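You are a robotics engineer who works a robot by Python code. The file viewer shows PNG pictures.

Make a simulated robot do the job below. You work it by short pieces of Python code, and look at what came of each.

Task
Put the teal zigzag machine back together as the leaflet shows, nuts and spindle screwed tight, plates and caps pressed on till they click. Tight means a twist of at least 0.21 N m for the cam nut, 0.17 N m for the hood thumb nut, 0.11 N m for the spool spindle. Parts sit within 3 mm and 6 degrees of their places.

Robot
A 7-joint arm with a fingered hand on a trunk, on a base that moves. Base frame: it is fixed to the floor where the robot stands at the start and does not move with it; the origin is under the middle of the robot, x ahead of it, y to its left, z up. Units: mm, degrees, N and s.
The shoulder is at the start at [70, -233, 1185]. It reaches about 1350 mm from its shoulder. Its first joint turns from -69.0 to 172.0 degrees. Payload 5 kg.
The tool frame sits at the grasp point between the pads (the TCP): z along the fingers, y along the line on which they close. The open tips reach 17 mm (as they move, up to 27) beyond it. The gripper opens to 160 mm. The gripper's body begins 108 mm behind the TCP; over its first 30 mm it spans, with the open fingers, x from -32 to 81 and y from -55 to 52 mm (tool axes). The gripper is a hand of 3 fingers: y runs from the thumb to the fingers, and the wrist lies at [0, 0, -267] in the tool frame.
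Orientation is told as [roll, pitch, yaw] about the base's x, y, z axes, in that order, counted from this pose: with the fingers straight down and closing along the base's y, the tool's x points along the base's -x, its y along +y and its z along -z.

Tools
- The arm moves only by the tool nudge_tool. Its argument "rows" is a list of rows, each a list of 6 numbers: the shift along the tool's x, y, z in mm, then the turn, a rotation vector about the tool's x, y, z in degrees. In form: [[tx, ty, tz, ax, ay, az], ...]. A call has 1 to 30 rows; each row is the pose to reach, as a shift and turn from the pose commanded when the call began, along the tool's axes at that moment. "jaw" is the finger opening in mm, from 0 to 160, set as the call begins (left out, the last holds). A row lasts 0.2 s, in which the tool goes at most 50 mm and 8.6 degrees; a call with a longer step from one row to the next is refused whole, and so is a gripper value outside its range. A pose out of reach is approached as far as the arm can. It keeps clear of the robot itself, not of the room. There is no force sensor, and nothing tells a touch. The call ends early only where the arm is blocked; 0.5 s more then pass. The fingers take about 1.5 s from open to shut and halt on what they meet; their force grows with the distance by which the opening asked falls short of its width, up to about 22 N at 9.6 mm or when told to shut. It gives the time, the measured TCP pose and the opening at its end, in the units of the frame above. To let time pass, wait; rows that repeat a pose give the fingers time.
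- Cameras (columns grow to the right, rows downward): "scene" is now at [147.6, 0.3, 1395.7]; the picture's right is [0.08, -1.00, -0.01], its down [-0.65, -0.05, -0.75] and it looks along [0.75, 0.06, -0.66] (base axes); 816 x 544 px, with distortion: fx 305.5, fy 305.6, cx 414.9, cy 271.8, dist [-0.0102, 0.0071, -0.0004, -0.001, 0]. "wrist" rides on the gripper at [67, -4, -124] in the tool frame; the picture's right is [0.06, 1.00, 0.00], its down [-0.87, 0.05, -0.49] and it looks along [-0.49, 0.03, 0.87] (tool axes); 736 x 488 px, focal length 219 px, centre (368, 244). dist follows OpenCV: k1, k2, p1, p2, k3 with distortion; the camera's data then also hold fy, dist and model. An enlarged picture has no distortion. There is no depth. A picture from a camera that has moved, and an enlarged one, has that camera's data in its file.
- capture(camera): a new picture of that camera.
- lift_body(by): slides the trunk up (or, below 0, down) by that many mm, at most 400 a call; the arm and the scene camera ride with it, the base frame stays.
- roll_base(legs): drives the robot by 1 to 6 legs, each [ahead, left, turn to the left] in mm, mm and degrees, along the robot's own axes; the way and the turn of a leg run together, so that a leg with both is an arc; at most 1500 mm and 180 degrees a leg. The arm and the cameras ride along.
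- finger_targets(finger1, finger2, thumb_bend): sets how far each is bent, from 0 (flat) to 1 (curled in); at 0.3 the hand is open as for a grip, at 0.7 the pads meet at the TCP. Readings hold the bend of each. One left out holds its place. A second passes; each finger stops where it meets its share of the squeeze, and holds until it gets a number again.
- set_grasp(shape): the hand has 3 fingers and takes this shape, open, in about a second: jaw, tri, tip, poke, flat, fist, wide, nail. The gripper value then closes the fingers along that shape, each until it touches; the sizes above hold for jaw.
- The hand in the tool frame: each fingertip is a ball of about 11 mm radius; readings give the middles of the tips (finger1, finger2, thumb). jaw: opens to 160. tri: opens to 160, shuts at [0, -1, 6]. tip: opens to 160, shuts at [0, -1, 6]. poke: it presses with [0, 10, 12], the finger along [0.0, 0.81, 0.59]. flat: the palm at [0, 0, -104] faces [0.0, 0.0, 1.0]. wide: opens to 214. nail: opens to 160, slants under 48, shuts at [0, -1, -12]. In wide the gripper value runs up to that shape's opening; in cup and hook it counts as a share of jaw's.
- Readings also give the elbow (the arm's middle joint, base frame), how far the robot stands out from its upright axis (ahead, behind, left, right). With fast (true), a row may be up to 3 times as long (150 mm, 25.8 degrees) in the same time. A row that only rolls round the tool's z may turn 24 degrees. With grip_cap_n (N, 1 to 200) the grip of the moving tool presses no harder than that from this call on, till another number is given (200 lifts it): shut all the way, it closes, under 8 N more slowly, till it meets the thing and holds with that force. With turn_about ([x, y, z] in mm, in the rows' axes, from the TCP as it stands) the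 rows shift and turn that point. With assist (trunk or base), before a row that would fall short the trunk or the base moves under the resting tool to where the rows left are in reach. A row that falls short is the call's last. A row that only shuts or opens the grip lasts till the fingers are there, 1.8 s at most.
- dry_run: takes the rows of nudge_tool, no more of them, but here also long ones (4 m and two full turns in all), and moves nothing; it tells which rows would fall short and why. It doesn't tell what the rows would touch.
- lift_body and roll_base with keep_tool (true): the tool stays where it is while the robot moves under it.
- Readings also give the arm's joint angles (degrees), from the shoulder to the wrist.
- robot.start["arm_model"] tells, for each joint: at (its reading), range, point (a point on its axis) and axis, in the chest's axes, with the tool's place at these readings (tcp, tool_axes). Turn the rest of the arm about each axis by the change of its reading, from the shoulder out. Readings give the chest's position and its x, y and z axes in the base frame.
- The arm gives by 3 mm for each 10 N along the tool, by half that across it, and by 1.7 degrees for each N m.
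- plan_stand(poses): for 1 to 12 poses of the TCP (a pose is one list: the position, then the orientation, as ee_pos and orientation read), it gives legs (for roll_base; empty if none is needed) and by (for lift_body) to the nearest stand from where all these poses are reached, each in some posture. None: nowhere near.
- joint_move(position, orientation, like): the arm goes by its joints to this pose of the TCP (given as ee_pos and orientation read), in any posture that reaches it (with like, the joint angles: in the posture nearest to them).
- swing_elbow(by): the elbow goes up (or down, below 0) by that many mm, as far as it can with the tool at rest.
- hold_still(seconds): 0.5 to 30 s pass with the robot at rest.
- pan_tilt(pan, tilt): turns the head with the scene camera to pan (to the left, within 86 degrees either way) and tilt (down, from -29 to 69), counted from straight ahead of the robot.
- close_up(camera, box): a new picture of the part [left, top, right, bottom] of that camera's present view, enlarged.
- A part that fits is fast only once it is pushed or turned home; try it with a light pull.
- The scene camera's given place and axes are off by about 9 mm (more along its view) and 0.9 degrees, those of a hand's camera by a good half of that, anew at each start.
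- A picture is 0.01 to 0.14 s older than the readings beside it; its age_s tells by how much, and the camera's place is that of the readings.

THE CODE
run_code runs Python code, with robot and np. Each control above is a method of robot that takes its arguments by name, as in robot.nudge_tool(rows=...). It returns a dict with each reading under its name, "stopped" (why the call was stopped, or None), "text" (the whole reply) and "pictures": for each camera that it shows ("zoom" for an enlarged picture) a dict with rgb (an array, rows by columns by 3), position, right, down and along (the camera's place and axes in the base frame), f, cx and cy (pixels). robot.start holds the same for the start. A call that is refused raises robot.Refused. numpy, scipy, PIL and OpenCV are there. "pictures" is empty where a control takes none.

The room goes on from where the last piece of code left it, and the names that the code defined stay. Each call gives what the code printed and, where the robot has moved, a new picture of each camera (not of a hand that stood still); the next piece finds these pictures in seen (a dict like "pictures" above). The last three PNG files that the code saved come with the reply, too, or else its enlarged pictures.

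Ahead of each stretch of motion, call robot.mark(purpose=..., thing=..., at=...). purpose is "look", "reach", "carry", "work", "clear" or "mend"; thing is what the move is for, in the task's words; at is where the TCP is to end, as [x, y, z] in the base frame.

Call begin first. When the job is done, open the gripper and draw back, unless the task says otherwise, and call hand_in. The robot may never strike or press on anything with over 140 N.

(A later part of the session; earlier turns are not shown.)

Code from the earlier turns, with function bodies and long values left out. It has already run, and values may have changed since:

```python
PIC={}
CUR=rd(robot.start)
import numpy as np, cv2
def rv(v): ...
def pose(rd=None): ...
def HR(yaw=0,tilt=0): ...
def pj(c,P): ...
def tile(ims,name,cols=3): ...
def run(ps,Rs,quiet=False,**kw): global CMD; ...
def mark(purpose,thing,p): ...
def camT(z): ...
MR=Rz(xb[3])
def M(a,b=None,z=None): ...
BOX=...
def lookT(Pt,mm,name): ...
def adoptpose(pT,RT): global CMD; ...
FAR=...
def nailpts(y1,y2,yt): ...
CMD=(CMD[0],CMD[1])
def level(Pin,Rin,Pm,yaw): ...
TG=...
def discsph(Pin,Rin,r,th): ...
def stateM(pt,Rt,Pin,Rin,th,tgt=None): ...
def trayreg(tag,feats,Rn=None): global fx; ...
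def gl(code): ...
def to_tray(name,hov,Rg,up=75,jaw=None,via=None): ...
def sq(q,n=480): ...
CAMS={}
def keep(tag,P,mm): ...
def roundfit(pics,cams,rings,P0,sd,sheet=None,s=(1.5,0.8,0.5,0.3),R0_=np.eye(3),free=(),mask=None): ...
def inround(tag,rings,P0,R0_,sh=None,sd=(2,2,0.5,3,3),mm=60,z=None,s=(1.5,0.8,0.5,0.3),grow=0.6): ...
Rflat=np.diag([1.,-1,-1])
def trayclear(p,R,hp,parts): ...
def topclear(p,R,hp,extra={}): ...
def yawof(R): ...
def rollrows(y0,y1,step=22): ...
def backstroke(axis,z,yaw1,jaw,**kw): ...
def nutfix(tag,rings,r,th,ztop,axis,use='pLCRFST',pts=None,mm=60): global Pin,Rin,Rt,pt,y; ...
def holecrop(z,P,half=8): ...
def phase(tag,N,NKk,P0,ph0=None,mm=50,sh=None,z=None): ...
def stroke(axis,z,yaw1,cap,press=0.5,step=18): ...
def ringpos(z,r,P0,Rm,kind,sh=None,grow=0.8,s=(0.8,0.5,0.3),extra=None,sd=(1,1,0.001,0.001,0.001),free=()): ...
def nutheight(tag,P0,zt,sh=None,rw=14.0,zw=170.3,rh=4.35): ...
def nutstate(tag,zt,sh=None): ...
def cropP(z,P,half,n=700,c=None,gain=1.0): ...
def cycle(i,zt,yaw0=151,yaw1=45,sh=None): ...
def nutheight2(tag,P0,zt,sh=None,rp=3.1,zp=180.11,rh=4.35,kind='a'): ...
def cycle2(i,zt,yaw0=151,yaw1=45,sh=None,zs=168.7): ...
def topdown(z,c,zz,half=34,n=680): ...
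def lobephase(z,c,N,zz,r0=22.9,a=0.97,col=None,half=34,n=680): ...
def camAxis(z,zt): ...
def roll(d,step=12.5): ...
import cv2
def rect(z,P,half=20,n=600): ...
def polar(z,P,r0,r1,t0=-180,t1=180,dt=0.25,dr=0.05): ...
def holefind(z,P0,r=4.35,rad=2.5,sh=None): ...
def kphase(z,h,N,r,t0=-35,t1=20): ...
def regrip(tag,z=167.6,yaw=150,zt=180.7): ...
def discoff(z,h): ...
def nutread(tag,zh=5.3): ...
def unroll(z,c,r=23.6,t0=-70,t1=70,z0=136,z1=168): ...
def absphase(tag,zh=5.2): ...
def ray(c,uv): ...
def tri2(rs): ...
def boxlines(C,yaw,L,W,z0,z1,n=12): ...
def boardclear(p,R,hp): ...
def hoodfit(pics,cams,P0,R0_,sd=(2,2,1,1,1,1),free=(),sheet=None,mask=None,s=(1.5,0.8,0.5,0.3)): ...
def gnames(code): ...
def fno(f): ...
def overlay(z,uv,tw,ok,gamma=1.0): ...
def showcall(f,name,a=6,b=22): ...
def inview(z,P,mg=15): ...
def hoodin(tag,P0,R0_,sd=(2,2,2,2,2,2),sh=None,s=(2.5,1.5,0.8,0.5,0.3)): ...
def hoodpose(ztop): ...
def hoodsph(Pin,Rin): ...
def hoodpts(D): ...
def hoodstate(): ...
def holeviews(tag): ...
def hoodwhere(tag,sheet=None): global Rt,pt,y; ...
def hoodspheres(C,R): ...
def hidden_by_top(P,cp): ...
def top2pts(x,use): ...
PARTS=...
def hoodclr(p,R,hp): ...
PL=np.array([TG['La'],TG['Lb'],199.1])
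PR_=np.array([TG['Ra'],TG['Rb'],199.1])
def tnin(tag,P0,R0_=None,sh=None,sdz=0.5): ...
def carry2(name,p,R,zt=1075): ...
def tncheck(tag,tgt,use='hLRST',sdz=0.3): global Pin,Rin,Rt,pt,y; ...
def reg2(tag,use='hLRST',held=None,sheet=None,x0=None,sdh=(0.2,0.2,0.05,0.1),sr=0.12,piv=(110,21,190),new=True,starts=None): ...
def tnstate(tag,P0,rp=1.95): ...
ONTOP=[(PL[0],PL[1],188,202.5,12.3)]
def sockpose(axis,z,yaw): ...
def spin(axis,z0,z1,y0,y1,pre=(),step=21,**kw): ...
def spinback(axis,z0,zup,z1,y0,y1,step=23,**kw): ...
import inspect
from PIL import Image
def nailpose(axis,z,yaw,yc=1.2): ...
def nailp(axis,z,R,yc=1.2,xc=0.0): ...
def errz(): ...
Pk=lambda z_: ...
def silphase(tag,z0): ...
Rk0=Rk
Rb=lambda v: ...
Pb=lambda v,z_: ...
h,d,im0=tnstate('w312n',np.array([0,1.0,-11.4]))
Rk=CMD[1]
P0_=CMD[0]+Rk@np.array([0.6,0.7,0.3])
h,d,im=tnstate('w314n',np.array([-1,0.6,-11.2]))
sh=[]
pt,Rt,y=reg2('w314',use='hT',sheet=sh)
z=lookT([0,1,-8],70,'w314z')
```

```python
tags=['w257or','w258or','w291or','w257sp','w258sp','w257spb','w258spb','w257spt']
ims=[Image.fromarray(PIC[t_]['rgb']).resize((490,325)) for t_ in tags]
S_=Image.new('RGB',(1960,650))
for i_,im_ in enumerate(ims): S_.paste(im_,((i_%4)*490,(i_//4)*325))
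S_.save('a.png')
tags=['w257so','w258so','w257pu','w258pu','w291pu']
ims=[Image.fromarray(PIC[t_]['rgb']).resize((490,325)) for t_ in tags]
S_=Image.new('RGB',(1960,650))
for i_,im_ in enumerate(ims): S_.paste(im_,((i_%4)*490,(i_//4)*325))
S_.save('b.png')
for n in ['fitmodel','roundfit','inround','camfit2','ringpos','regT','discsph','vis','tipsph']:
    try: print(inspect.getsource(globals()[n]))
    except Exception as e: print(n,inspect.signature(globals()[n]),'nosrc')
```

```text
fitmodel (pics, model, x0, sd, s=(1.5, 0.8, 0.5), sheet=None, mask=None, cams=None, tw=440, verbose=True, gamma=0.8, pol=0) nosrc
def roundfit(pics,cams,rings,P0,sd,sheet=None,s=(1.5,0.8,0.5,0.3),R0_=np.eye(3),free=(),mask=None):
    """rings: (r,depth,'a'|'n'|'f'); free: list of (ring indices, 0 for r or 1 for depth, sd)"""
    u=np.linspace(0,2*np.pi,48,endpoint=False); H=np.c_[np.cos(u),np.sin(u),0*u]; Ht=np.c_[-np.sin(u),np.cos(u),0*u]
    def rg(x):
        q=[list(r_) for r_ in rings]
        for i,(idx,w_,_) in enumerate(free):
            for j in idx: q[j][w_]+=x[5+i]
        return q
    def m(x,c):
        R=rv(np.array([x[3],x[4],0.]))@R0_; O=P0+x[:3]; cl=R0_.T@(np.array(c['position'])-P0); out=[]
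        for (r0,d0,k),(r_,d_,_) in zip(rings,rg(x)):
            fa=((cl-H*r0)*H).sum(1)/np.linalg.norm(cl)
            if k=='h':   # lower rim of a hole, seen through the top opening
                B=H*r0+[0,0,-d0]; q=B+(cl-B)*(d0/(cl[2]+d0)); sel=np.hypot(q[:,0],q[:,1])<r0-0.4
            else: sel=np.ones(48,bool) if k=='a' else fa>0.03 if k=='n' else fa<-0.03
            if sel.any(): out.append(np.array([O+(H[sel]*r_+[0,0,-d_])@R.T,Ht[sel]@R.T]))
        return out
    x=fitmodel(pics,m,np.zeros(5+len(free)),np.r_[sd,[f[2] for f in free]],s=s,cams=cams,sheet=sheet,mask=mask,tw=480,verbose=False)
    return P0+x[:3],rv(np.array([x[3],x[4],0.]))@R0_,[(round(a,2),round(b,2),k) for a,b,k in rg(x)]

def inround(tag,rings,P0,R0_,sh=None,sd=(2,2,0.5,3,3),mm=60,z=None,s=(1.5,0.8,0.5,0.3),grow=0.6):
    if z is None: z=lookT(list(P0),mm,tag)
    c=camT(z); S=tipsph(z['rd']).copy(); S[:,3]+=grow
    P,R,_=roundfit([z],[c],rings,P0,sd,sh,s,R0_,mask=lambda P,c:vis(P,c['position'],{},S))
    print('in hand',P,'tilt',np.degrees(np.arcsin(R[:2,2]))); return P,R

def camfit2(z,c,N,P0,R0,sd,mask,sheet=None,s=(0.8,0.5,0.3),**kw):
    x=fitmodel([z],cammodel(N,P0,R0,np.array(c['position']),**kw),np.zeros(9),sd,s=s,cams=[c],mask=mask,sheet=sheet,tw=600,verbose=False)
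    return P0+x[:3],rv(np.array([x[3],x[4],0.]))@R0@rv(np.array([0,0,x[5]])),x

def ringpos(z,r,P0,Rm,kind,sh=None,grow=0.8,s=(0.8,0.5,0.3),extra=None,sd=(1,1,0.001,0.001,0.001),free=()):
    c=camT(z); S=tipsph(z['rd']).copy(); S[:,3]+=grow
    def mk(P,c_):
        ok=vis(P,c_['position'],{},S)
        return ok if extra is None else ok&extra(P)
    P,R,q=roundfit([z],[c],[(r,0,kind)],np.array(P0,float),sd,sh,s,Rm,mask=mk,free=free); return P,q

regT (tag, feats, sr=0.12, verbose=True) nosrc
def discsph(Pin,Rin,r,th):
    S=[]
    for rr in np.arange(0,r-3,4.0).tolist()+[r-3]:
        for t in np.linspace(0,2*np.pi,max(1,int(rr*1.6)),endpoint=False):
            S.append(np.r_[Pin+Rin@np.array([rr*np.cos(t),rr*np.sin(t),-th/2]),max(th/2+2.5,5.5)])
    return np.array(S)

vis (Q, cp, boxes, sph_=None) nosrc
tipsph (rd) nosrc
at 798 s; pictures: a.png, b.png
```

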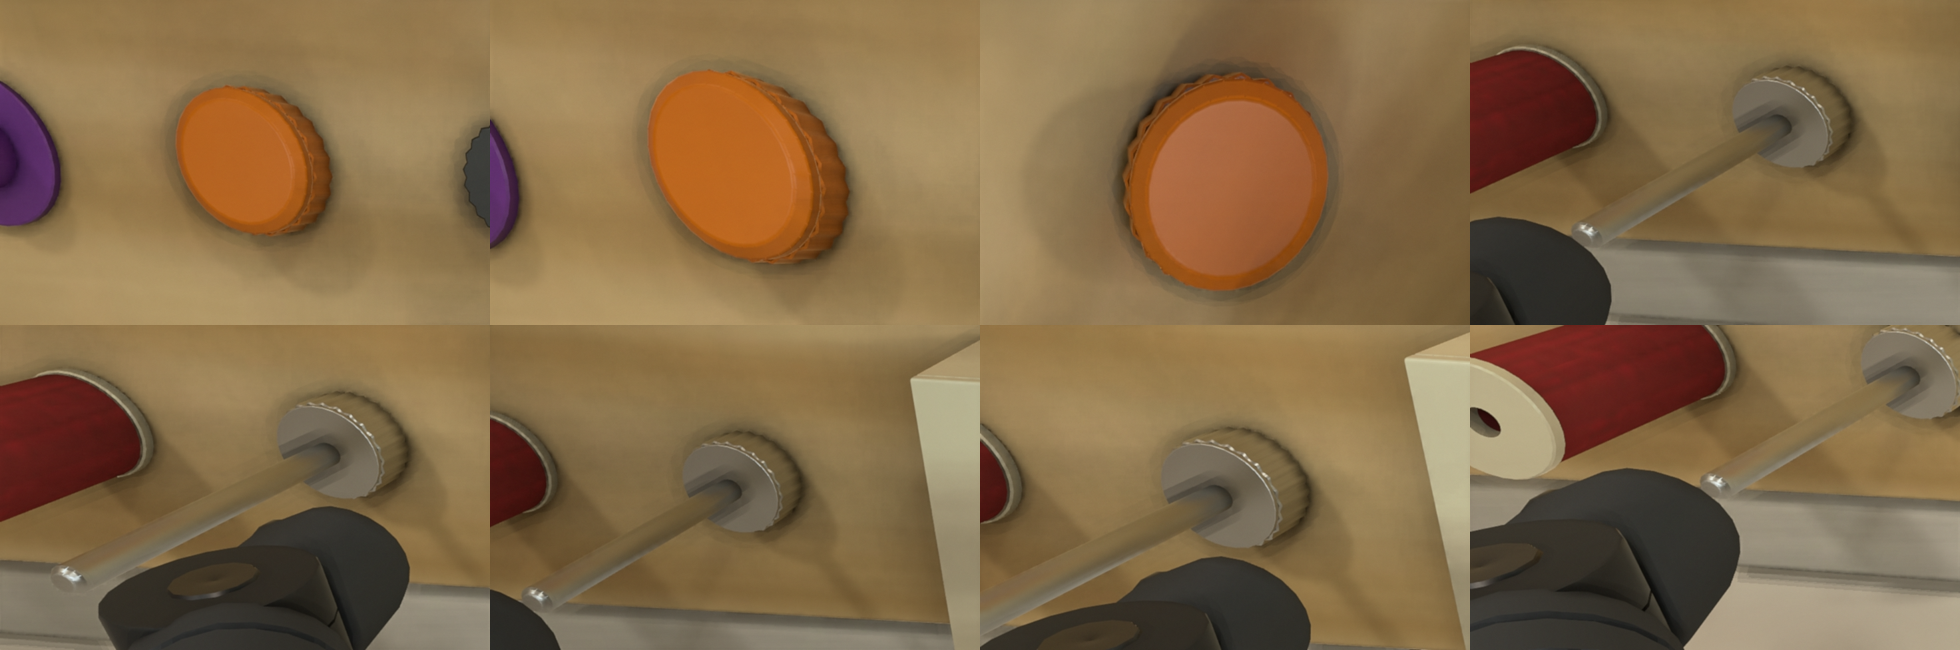

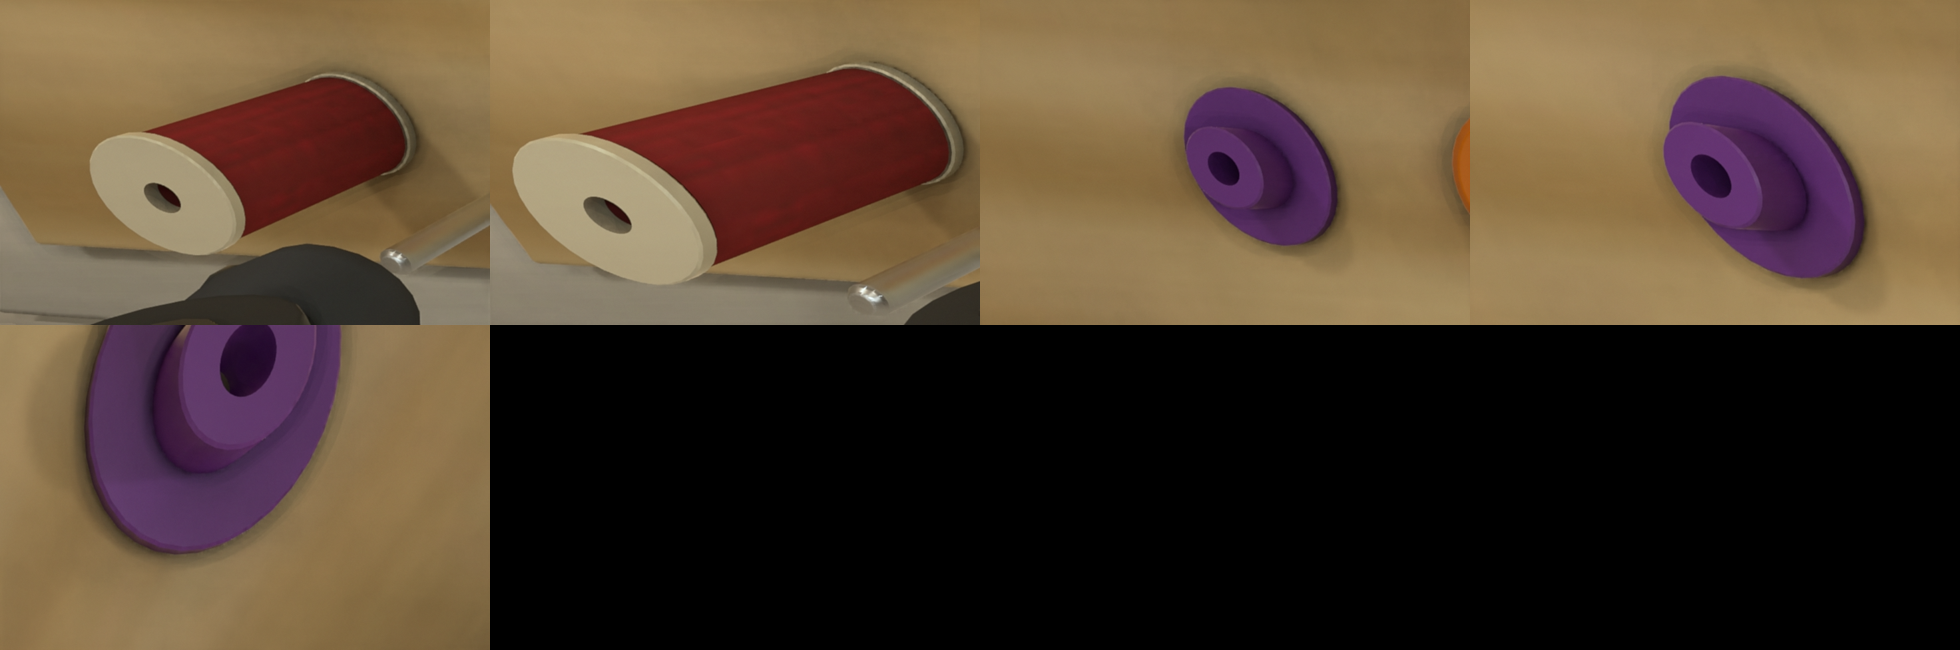

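```python
tg=['w257or','w258or','w291or']; sh=[]
P,R,q=roundfit([PIC[t_] for t_ in tg],[CAMS[t_] for t_ in tg],[(11.8,0,'a'),(14.0,1.5,'f'),(14.3,12.5,'n')],np.array([531,752,782.]),(3,3,3,0.01,0.01),sh,free=[([0],0,1.5),([1],0,1.5),([1],1,1.0),([2],0,1.0),([2],1,2)])
print(P,q); ims=[sq(s_) for s_ in sh[-3:]]
tg=['w257spb','w258spb','w257sp','w258sp']; sh=[]
P2,R2,q2=roundfit([PIC[t_] for t_ in tg],[CAMS[t_] for t_ in tg],[(12.0,0,'a'),(12.5,12,'n')],np.array([572,836,781.]),(3,3,3,0.01,0.01),sh,free=[([0],0,1.5),([1],0,1.0),([1],1,2)])
print(P2,q2); ims+=[sq(s_) for s_ in sh[-4:]]
tile(ims,'a.png',cols=4)
```

```text
[531.16 751.57 783.31] [(np.float64(11.6), 0, 'a'), (np.float64(14.27), np.float64(2.14), 'f'), (np.float64(14.41), np.float64(15.22), 'n')]
[570.26 833.78 783.83] [(np.float64(12.1), 0, 'a'), (np.float64(12.42), np.float64(12.27), 'n')]
at 798 s; pictures: a.png
```

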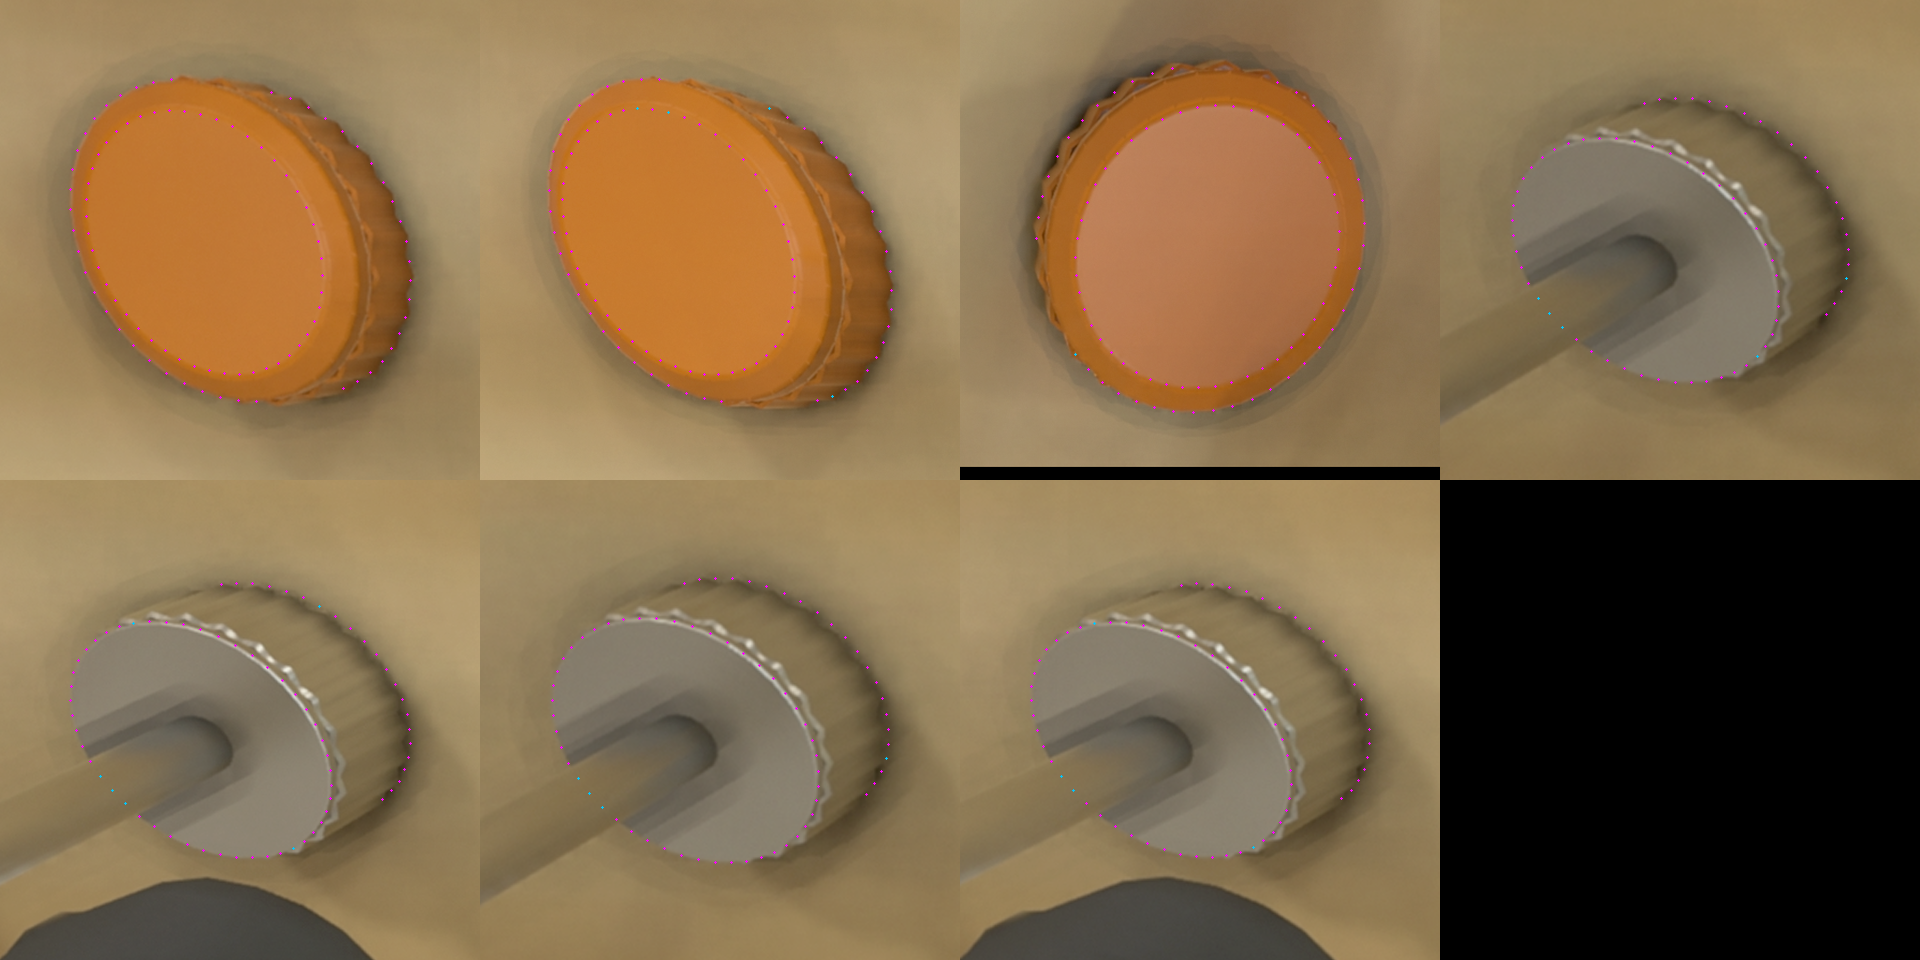

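```python
OR=np.array([531.16,751.57,783.3]); PARTS.pop('n2',None); PARTS['or']=('cyl',531.16,751.57,14.4,783.3)
hpO=nailpts(32,32,33); hpC=nailpts(19,19,24)
for yw in (70,80,90,100,110,120):
    R=HR(yw,0); p=np.array([OR[0],OR[1],769.5])-R@np.array([0,1.5,0])
    print(yw,sorted([c for c in trayclear(p,R,hpO,PARTS) if c[0]!='or'],key=lambda c:c[1])[:4],boardclear(p,R,hpO))
print(TG.keys()); print(TG)
ST=np.array([-2.15,21.25,142.8])
for yw in (70,75,80,85,90,95,100):
    print(yw,hoodclr(*nailpose(ST,134,yw),hpC),hoodclr(*nailpose(ST,134,yw),hpO))
print(FAR.keys(),BOX.keys())
print(np.c_[np.asarray(hpC[0]).round(0),np.asarray(hpC[1])][::3])
```

```text
70 [('r3', 0.8, 'f1d'), ('sp', 11.7, 'thd'), ('rod', 11.8, 'thm'), ('r2', 32.3, 'f2d')] 66.5
80 [('r3', 3.1, 'f1d'), ('sp', 16.1, 'thd'), ('rod', 17.4, 'thm'), ('r4', 29.8, 'f1d')] 63.7
90 [('r3', 0.8, 'f2d'), ('r4', 21.2, 'f1d'), ('sp', 23.4, 'thd'), ('rod', 26.1, 'thm')] 62.7
100 [('r3', 0.8, 'f2d'), ('r4', 14.3, 'f1d'), ('pu', 27.3, 'f1tip'), ('sp', 32.4, 'thd')] 63.7
110 [('r3', 3.0, 'f2d'), ('r4', 10.4, 'f1d'), ('pu', 21.5, 'f1tip'), ('sp', 42.2, 'thd')] 66.5
120 [('r3', 9.1, 'f2d'), ('r4', 10.2, 'f1d'), ('pu', 15.9, 'f1tip'), ('rod', 47.3, 'cam')] 71.1
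dict_keys(['pa0', 'pa1', 'pb0', 'pb1', 'zp', 'La', 'Lb', 'Lz', 'Lr', 'Lt', 'Ca', 'Cb', 'Cz', 'Cr', 'Ct', 'Ra', 'Rb', 'Rz', 'Rr', 'Rt', 'Fa', 'Fb', 'Fz', 'Fr', 'Ft', 'Sa', 'Sb', 'Sz', 'Sr', 'St', 'Ta', 'Tb', 'Tz', 'Tr', 'Tt'])
{'pa0': 37.81465454875051, 'pa1': 183.60968528481715, 'pb0': -12.941666553775203, 'pb1': 55.02941580328897, 'zp': 134.29352975359362, 'La': 49.811299922316024, 'Lb': 21.121237770951602, 'Lz': 199.08632499432233, 'Lr': 2.898097086203647, 'Lt': 1.8857237719609714, 'Ca': 101.68904104278312, 'Cb': 21.08559849690771, 'Cz': 180.10835062712604, 'Cr': 3.9109745299513916, 'Ct': 2.952201747713319, 'Ra': 171.50926850401956, 'Rb': 21.092445527322507, 'Rz': 199.1344548492085, 'Rr': 2.921082896685422, 'Rt': 1.9820724399552203, 'Fa': 137.63218802349695, 'Fb': 45.05958224179132, 'Fz': 167.8213180271558, 'Fr': 2.9011059157652834, 'Ft': 2.684591957992064, 'Sa': -2.152703098453604, 'Sb': 21.247655747710454, 'Sz': 142.81700171762148, 'Sr': 2.9456171161401077, 'St': 2.0048417787638253, 'Ta': 244.3994026973588, 'Tb': 21.067069118492427, 'Tz': 142.0725327285908, 'Tr': 3.0, 'Tt': 1.8805152177568236}
70 [('handle', 43.6, 'cam'), ('hood', 5.0, 'thm')] [('handle', 43.6, 'cam'), ('hood', 6.5, 'thd')]
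75 [('handle', 41.6, 'cam'), ('hood', 9.4, 'thm')] [('handle', 41.6, 'cam'), ('hood', 10.6, 'thd')]
80 [('handle', 40.2, 'cam'), ('hood', 12.5, 'f1tip')] [('handle', 40.2, 'cam'), ('hood', 14.6, 'thd')]
85 [('handle', 39.6, 'cam'), ('hood', 10.7, 'f1tip')] [('handle', 39.6, 'cam'), ('hood', 12.1, 'f1tip')]
90 [('handle', 39.5, 'cam'), ('hood', 8.3, 'f1d')] [('handle', 39.5, 'cam'), ('hood', 9.3, 'f1d')]
95 [('handle', 39.6, 'cam'), ('hood', 4.7, 'f1d')] [('handle', 39.6, 'cam'), ('hood', 5.7, 'f1d')]
100 [('handle', 40.3, 'cam'), ('hood', 0.8, 'f1m')] [('handle', 40.3, 'cam'), ('hood', 1.8, 'f1d')]
dict_keys(['postL', 'postR', 'postC', 'foll', 'leaf1', 'leaf2', 'gus', 'wheel', 'shelf', 'wall', 'tray', 'spool', 'spindle', 'gusR', 'hood', 'handle']) dict_keys(['head', 'arm', 'foot', 'ped', 'bedL', 'bedR', 'bedF', 'bedB', 'stL', 'stR', 'lL', 'lR', 'lF', 'nL', 'nR', 'nB', 'floor', 'dog', 'hook', 'case', 'bob', 'bars', 'clamp', 'slide', 'knob', 'np'])
[['15.0' '19.0' '-12.0' '11.0' 'f1tip']
 ['15.0' '32.0' '-16.0' '12.0' 'f1d']
 ['15.0' '44.0' '-19.0' '12.0' 'f1d']
 ['15.0' '49.0' '-33.0' '13.0' 'f1m']
 ['15.0' '56.0' '-54.0' '14.0' 'f1m']
 ['15.0' '50.0' '-70.0' '14.0' 'f1p']
 ['15.0' '42.0' '-94.0' '14.0' 'f1p']
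 ['-15.0' '19.0' '-12.0' '11.0' 'f2tip']
 ['-15.0' '32.0' '-16.0' '12.0' 'f2d']
 ['-15.0' '44.0' '-19.0' '12.0' 'f2d']
 ['-15.0' '49.0' '-33.0' '13.0' 'f2m']
 ['-15.0' '56.0' '-54.0' '14.0' 'f2m']
 ['-15.0' '50.0' '-70.0' '14.0' 'f2p']
 ['-15.0' '42.0' '-94.0' '14.0' 'f2p']
 ['0.0' '-24.0' '-14.0' '12.0' 'thtip']
 ['0.0' '-36.0' '-18.0' '13.0' 'thd']
 ['0.0' '-48.0' '-22.0' '14.0' 'thd']
 ['0.0' '-52.0' '-37.0' '15.0' 'thm']
 ['0.0' '-58.0' '-60.0' '17.0' 'thm']
 ['0.0' '-51.0' '-76.0' '17.0' 'thp']
 ['0.0' '-42.0' '-99.0' '18.0' 'thp']
 ['-14.0' '-36.0' '-125.0' '20.0' 'palm']
 ['-14.0' '-18.0' '-125.0' '20.0' 'palm']
 ['-14.0' '0.0' '-125.0' '20.0' 'palm']
 ['-14.0' '17.0' '-125.0' '20.0' 'palm']
 ['-14.0' '34.0' '-125.0' '20.0' 'palm']
 ['15.0' '-36.0' '-125.0' '20.0' 'palm']
 ['15.0' '-18.0' '-125.0' '20.0' 'palm']
 ['15.0' '0.0' '-125.0' '20.0' 'palm']
 ['15.0' '17.0' '-125.0' '20.0' 'palm']
 ['15.0' '34.0' '-125.0' '20.0' 'palm']
 ['0.0' '0.0' '-185.0' '42.0' 'wrist']
 ['0.0' '0.0' '-270.0' '42.0' 'wrist']]
at 798 s; pictures: none, as the robot has not moved
```

```python
mark('clear','second hood thumb nut',CMD[0]+[0,0,14])
r=run([CMD[0]+[0,0,2.0],CMD[0]+[0,0,14]],[CMD[1]]*2,jaw=40,grip_cap_n=6)
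Rg=HR(118,0); hov=np.array([OR[0],OR[1],800])-Rg@np.array([0,1.5,0])
p0,R0_=CMD
r=to_tray('orange cap',hov,Rg,via=[(np.array([p0[0]+10,p0[1]+8,1058]),R0_),(np.array([300,610,1055]),HR(105,0))])
ORR=[(11.6,0,'a'),(14.27,2.14,'f'),(14.4,14.6,'n')]
pt,Rt=pose(); sh=[]
Pn,Rn=inround('w315',ORR,Rt.T@(OR-pt)+[0,0,0],Rflat,sh=sh,sd=(4,4,3,0.5,0.5),s=(2.5,1.5,0.8,0.5,0.3))
print(Rt.T@(OR-pt),CUR['fingertips'])
tile([sh[-1],PIC['w315']['rgb']],'a.png',cols=2)
```

```text
t 799.1 stop None T [ 142.98  485.46 1023.1 ] ori [0.0, -0.3, 120.9] w 38.5 tips [[14.7, 30.4, -12.1], [-15.2, 30.2, -11.4], [0.5, -32.4, -13.0]] q [122.4, 30.7, -120.2, 119.9, -65.6, 17.6, 6.2] elb [ 538.44  397.74 1538.8 ]
  err [-0.56  0.52  1.04] [-0.19  0.05  0.1 ]
every row is in reach
fingertips at the last pose, as now bent (base frame): [[916.0, -90.0, 813.0], [891.0, -75.0, 812.0], [935.0, -29.0, 814.0]]
[(5.4, 'f1tip', 'hood', 1), (14.5, 'f1tip', 'tray', 18), (15.6, 'f2tip', 'postR', 2)]
213.79921161165245 [ 107.   44. -143.   77.  -52.   21.  -74.]
t 803.2 stop None T [529.61 753.05 799.6 ] ori [-0.1, -0.2, 149.7] w 38.7 tips [[14.7, 30.4, -12.1], [-15.0, 31.1, -11.5], [0.5, -32.4, -13.0]] q [99.8, 48.6, -124.6, 75.4, -64.8, 12.7, -80.5] elb [ 681.43  381.86 1330.5 ]
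  err [-0.84  0.15 -0.4 ] [-0.01  0.22  0.1 ]
in hand [-0.58  2.12 17.11] tilt [-0.4  -0.08]
[ 0.73  2.06 16.29] [[14.7, 30.4, -12.1], [-15.0, 31.1, -11.5], [0.5, -32.4, -13.0]]
at 803 s; pictures: scene, wrist, a.png
```

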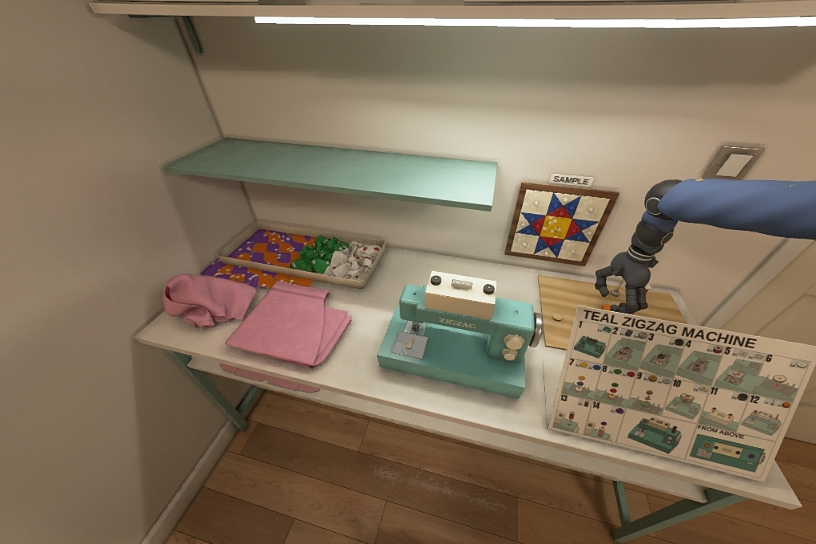

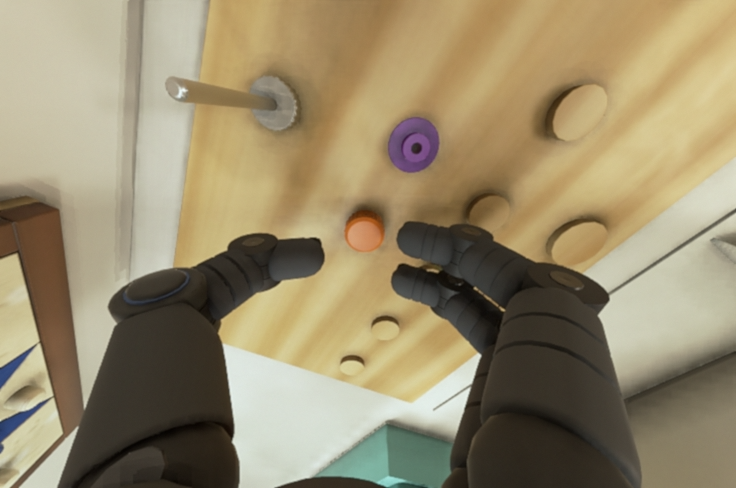

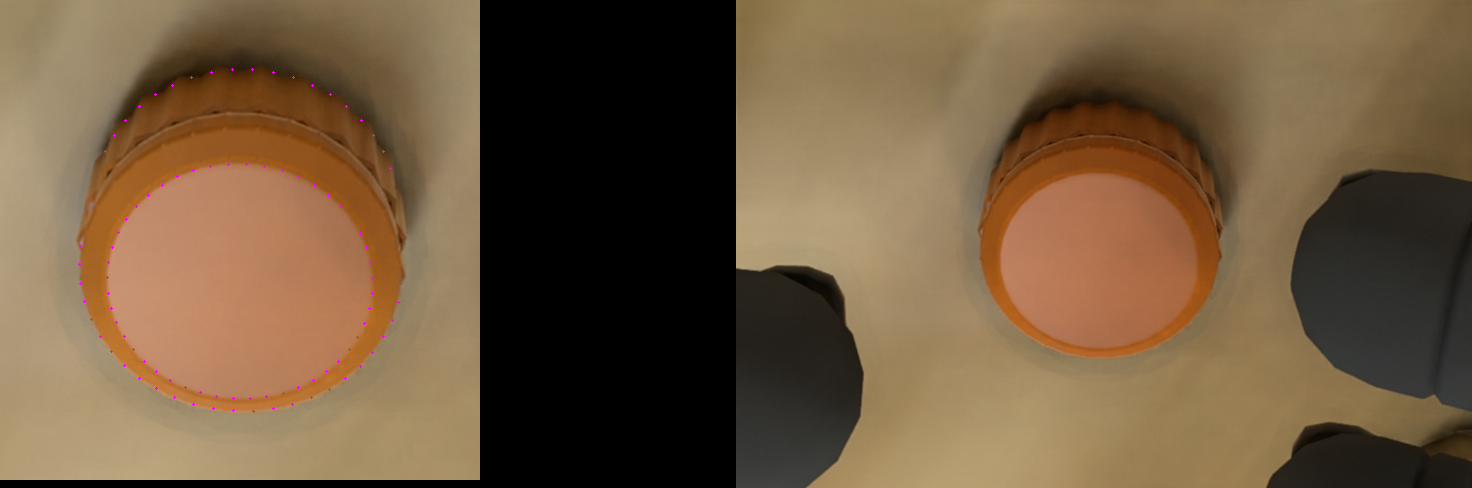

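```python
pt,Rt=trayreg('w315r',['purple'],Rg); print(Rt.T@(OR-pt))
keep('w315spb',[571.5,835.5,778],50); keep('w315spt',[571.5,835.5,843],24); keep('w315pu',[596.3,754.5,778],50)
P0_,Rk=CMD
dl=Rk@np.array([Pn[0],Pn[1]-1.5,0]); dn=np.array([0,0,-(Pn[2]+12.5)])
mark('reach','orange cap',P0_+dl+dn)
r=run([P0_+dl+dn*f for f in (0.4,0.75,0.93,1.0)],[Rk]*4)
sh=[]; Pn,Rn=inround('w316',ORR,np.array([0,1.5,-12.5]),Rflat,sh=sh,sd=(2,2,2,0.5,0.5))
pt,Rt=trayreg('w316r',['purple'],Rg); print(Rt.T@(OR-pt))
keep('w316spb',[571.5,835.5,778],50); keep('w316pu',[596.3,754.5,778],50)
tile([sq(sh[-1]),sq(PIC['w316']['rgb']),sq(PIC['w315spb']['rgb']),sq(PIC['w315spt']['rgb'])],'a.png',cols=4)
```

```text
regT [ 2.49  0.09  0.    0.   -0.04  0.01] [('purple', 0.1)]
tool [531.   753.1  800.92] [0.08 0.17 0.09]
[-0.55  1.47 17.62]
t 804.3 stop None T [528.68 752.1  771.9 ] ori [-0.1, -0.2, 149.7] w 38.7 tips [[14.7, 30.4, -12.1], [-15.0, 31.1, -11.5], [0.5, -32.4, -13.0]] q [97.4, 48.2, -124.5, 74.6, -62.9, 11.9, -80.4] elb [ 680.31  385.96 1317.3 ]
  err [-1.56  0.02  1.51] [-0.01  0.22  0.1 ]
in hand [  0.92   0.71 -12.29] tilt [-0.39 -0.  ]
regT [ 1.42 -0.1   0.05 -0.   -0.02  0.  ] [('purple', 0.1)]
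tool [530.44 751.03 771.15] [-0.02  0.19  0.12]
[  0.85  -0.15 -12.15]
at 804 s; pictures: scene, wrist, a.png
```

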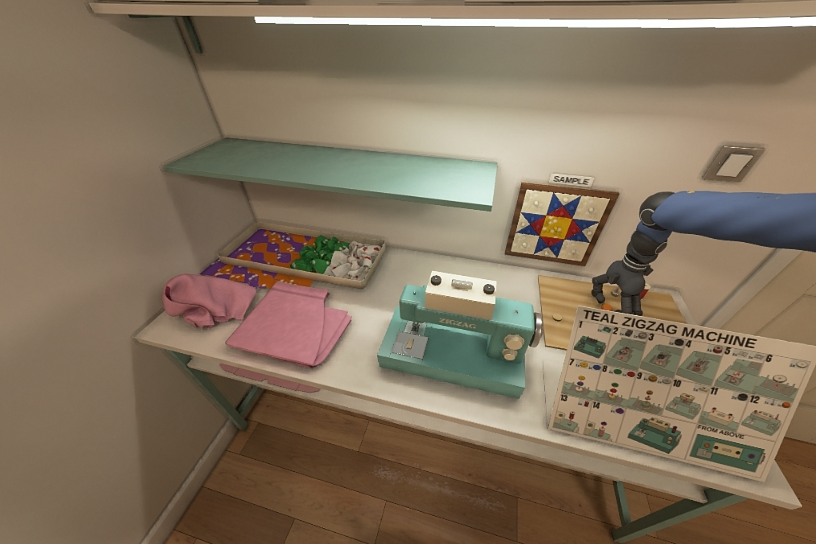

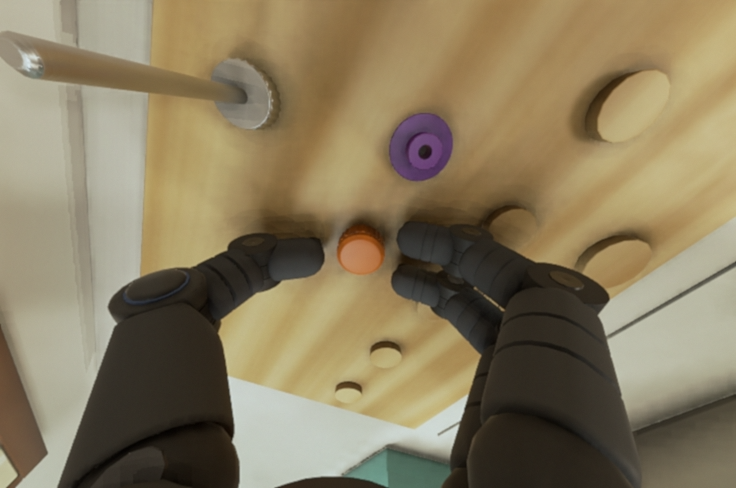

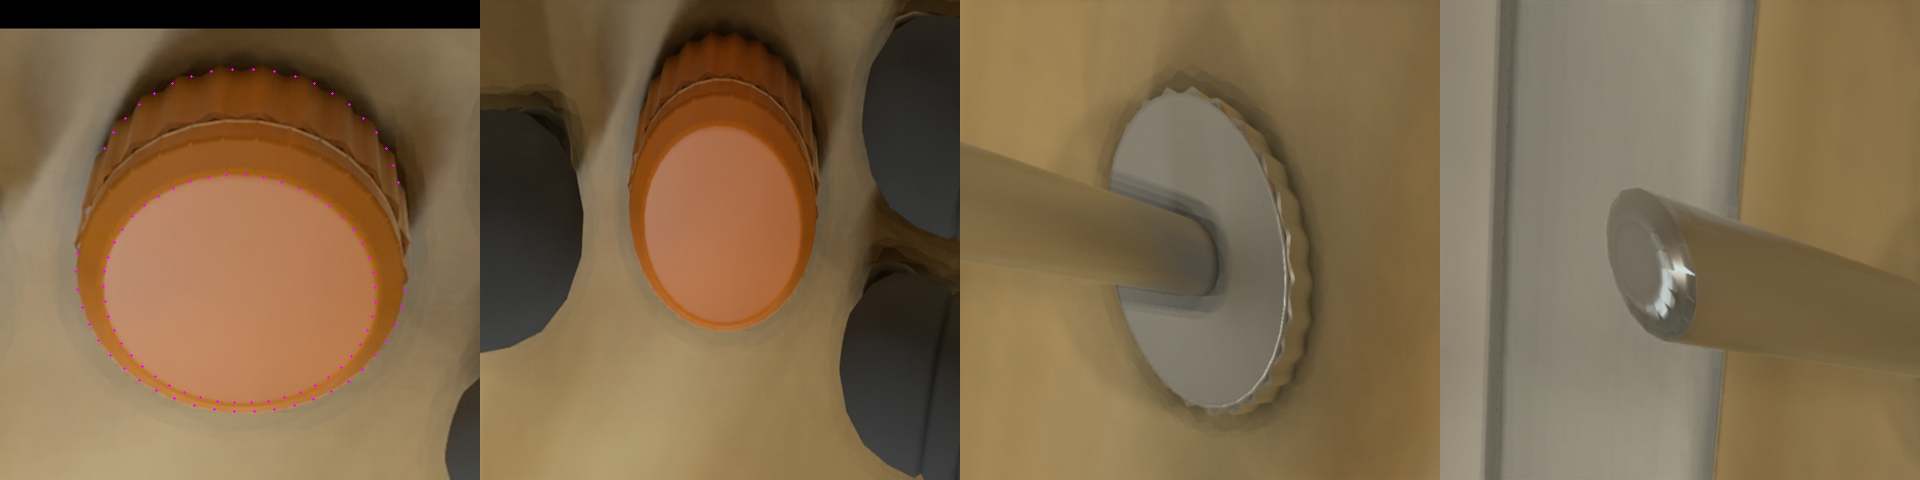

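```python
P0_=CMD[0]+Rk@np.array([0.4,0,1.1])
r=run([P0_,P0_],[Rk]*2,jaw=0,grip_cap_n=7)
print(CUR['gripper_width'])
if CUR['gripper_width']>22: r=run([P0_],[Rk],jaw=0,grip_cap_n=7)
mark('carry','orange cap',P0_+[0,0,24])
r=run([P0_+[0,0,v] for v in (4,12,24)],[Rk]*3)
sh=[]; Pin,Rin=inround('w317',ORR,np.array([0.3,1.0,-13.4]),Rflat,sh=sh,sd=(2,2,1,3,3))
tile([sh[-1],PIC['w317']['rgb']],'a.png',cols=2)
```

```text
t 805.2 stop None T [529.1  751.25 770.5 ] ori [-0.1, -0.2, 149.7] w 23.6 tips [[14.9, 21.7, -12.4], [-15.3, 20.7, -10.9], [0.3, -24.1, -12.9]] q [97.3, 48.3, -124.5, 74.5, -62.8, 11.9, -80.5] elb [ 680.31  385.96 1317.3 ]
  err [-1.49 -1.01  1.21] [-0.01  0.22  0.1 ]
23.6
t 806.0 stop None T [529.01 751.3  770.6 ] ori [-0.1, -0.2, 149.7] w 18.0 tips [[14.9, 19.0, -11.9], [-14.8, 18.7, -11.6], [-0.5, -23.1, -14.8]] q [97.3, 48.3, -124.5, 74.5, -62.8, 11.9, -80.5] elb [ 680.31  385.96 1317.3 ]
  err [-1.58 -0.96  1.31] [-0.01  0.22  0.1 ]
t 807.0 stop None T [530.37 751.99 794.5 ] ori [-0.2, -0.1, 149.7] w 17.7 tips [[14.9, 19.0, -11.9], [-14.8, 18.7, -11.6], [-0.5, -23.1, -14.8]] q [99.1, 48.9, -124.1, 75.6, -64.6, 12.0, -80.5] elb [ 687.46  383.08 1326.6 ]
  err [-0.21 -0.27  1.21] [0.13 0.18 0.1 ]
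in hand [  0.1    1.27 -13.41] tilt [-0.88  1.71]
at 807 s; pictures: scene, wrist, a.png
```

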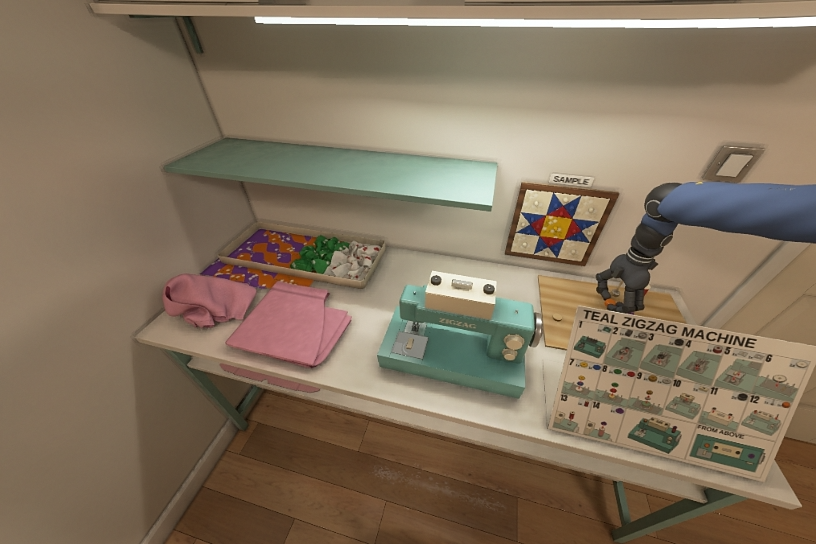

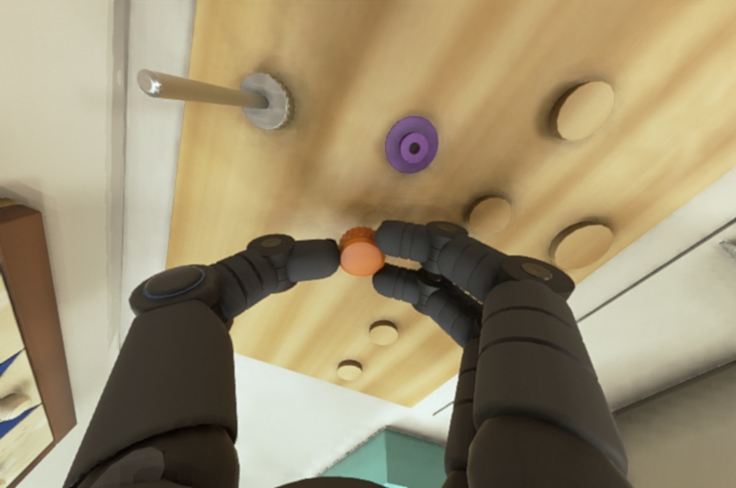

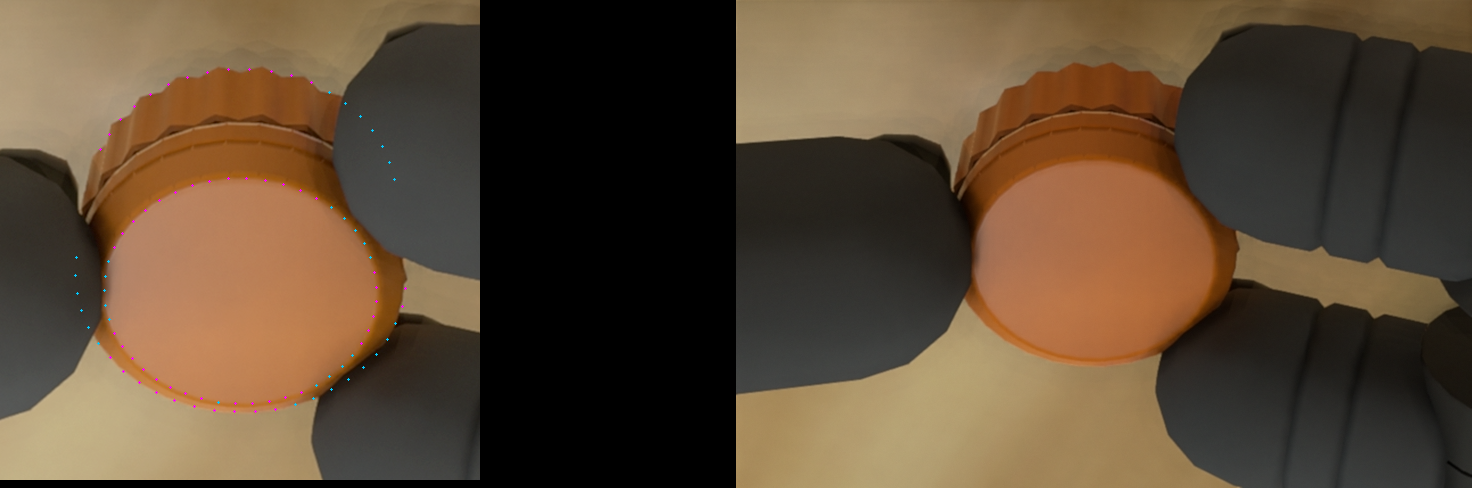

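```python
print(FAR['postL'],FAR['hood'],FAR['spindle'])
import copy
def boxM(a0,a1,b0,b1,z0,z1):
    q=np.array([M(np.array([a,b,z_])) for a in (a0,a1) for b in (b0,b1) for z_ in (z0,z1)]); return q.min(0),q.max(0)
p,R=level(Pin,Rin,M(np.array([ST[0],ST[1],142.8+33+14.4])),84)
print(p)
```

```text
('cyl', (49.7, 21.2), 3, 199) ([32.6, -16.8, 134], [188, 58.6, 187.9], 0) ('cyl', (np.float64(605.5745052450246), np.float64(364.79816615903644)), 4, 28.64425842682124)
[-29.9  482.89 998.11]
at 807 s; pictures: none, as the robot has not moved
```

```python
FAR['postL']=('cyl',(49.8,21.1),12.4,199.2); FAR['postR']=('cyl',(171.5,21.1),12.4,199.2)
r=carry2('orange cap',p,R,zt=1060)
ONTOP[:]=[(PL[0],PL[1],187.9,198.7,12.4),(PR_[0],PR_[1],187.9,198.7,12.4)]
def orcheck(tag,use='hLS'):
    global Pin,Rin,pt,Rt,y
    sh=[]; Pin,Rin=inround(tag+'g',ORR,Pin,Rin,sh=sh,sd=(1,1,0.5,2,2),s=(0.8,0.5,0.3)); g0=sh[-1]
    pt,Rt,y=reg2(tag,use=use,held=discsph(Pin,Rin,14.4,14.4),sheet=sh,x0=y[:6]); o=stateM(pt,Rt,Pin,Rin,14.4,ST); tile([sq(q) for q in [g0]+sh[-3:]],'a.png',cols=4); return o
y=np.zeros(14); y[:6]=(-1.2,-0.5,0.5,0.1,0.1,0)
o=orcheck('w318')
```

```text
every row is in reach
fingertips at the last pose, as now bent (base frame): [[386.0, 258.0, 1011.0], [372.0, 284.0, 1011.0], [416.0, 289.0, 1012.0]]
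[(29.6, 'f1tip', 'postL', 20), (37.8, 'thtip', 'hood', 20), (43.4, 'thm', 'shelf', 14)]
200.7317974395147 [ 106.   18. -102.  106.  -77.   14.   14.] 24
t 812.3 stop None T [-29.75 482.77 998.8 ] ori [1.7, -0.7, 115.5] w 16.7 tips [[14.9, 19.0, -11.9], [-14.1, 18.1, -10.9], [0.0, -22.9, -13.4]] q [114.2, 15.3, -112.6, 107.6, -66.8, 18.6, 17.4] elb [ 384.46  448.79 1497.7 ]
  err [ 0.16 -0.12  0.69] [-0.01 -0.18 -0.09]
in hand [  0.13   0.31 -13.03] tilt [-1.05 -0.7 ]
reg [-1.92 -0.6   0.16  0.17 -0.08 -0.17] hood [ 0.13  0.05 -0.01 -0.05] tool [ -1.76  21.8  176.62] yaw 83.96 scores [0.89, 0.89]
part bottom - target [ 0.7  -0.02 32.47]  top-target [ 0.7   0.61 46.85] tilt(a,b) [0.01 2.52]
at 812 s; pictures: scene, wrist, a.png
```

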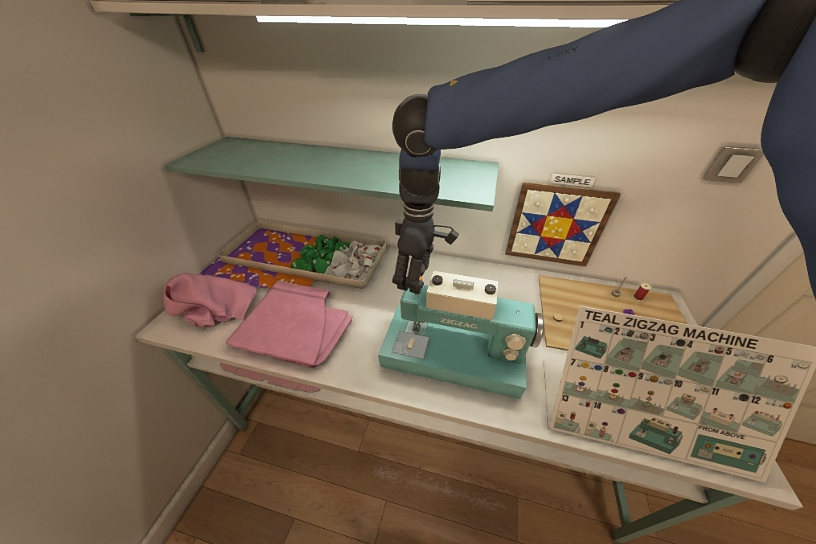

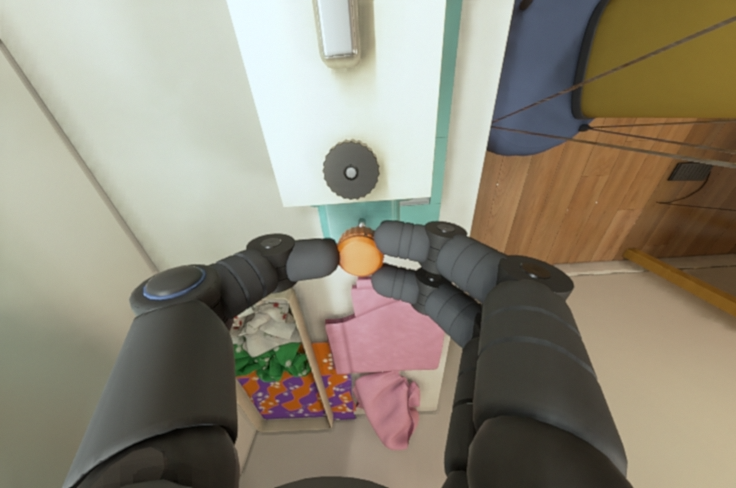

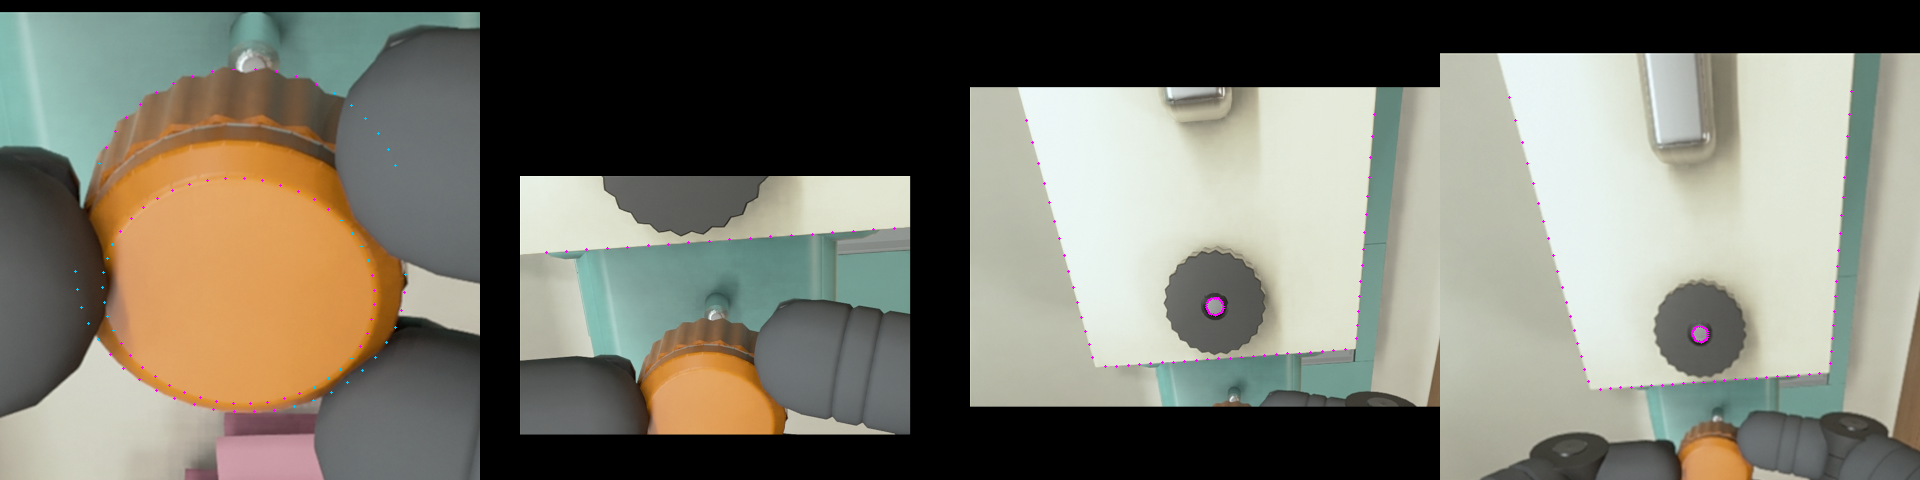

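```python
z=PIC['w318g']; Ps=Rt.T@(M(ST)-pt); c=camT(z); t_=np.linspace(0,2*np.pi,24); uv=pj(c,Ps+np.c_[2.0*np.cos(t_),2.0*np.sin(t_),0*t_]@(Rt.T@MR).T)
im=z['rgb'].copy(); u0,v0=uv.mean(0).astype(int); cr=cv2.resize(im[max(v0-40,0):v0+40,u0-40:u0+40],None,fx=6,fy=6,interpolation=cv2.INTER_CUBIC)
for a_ in uv: cv2.circle(cr,(int((a_[0]-(u0-40)+0.5)*6),int((a_[1]-max(v0-40,0)+0.5)*6)),1,(255,0,255),-1)
Image.fromarray(cr).save('b.png')
adoptpose(pt,Rt); p0,R0_=CMD
p,R=level(Pin,Rin,M(np.array([ST[0],ST[1],142.8+2.5+14.4])),84)
print(hoodclr(p,R,hpC))
mark('carry','orange cap',p-[0,0,11])
r=run([p+[0,0,19],p+[0,0,8],p+[0,0,2],p],[R]*4)
o=orcheck('w319',use='hL')
```

```text
[('handle', 50.2, 'cam'), ('hood', 11.3, 'f1tip')]
t 813.4 stop None T [-30.66 482.04 969.5 ] ori [-0.8, -1.3, 115.6] w 16.7 tips [[14.9, 19.0, -11.9], [-14.1, 18.1, -10.9], [0.0, -22.9, -13.4]] q [112.7, 14.8, -114.0, 109.0, -65.3, 13.5, 18.9] elb [ 377.28  454.85 1487.1 ]
  err [-0.65 -0.45  1.47] [ 0.12  0.24 -0.01]
in hand [  0.98   0.44 -14.41] tilt [-1.64 -1.71]
reg [-1.88 -1.01  1.13  0.17 -0.11 -0.27] hood [ 0.1   0.05 -0.   -0.06] tool [ -2.25  22.06 146.65] yaw 84.07 scores [0.88, 0.88]
part bottom - target [ 1.18 -0.22  3.82]  top-target [ 1.12  0.03 18.22] tilt(a,b) [-0.21  1.  ]
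at 813 s; pictures: scene, wrist, b.png, a.png
```

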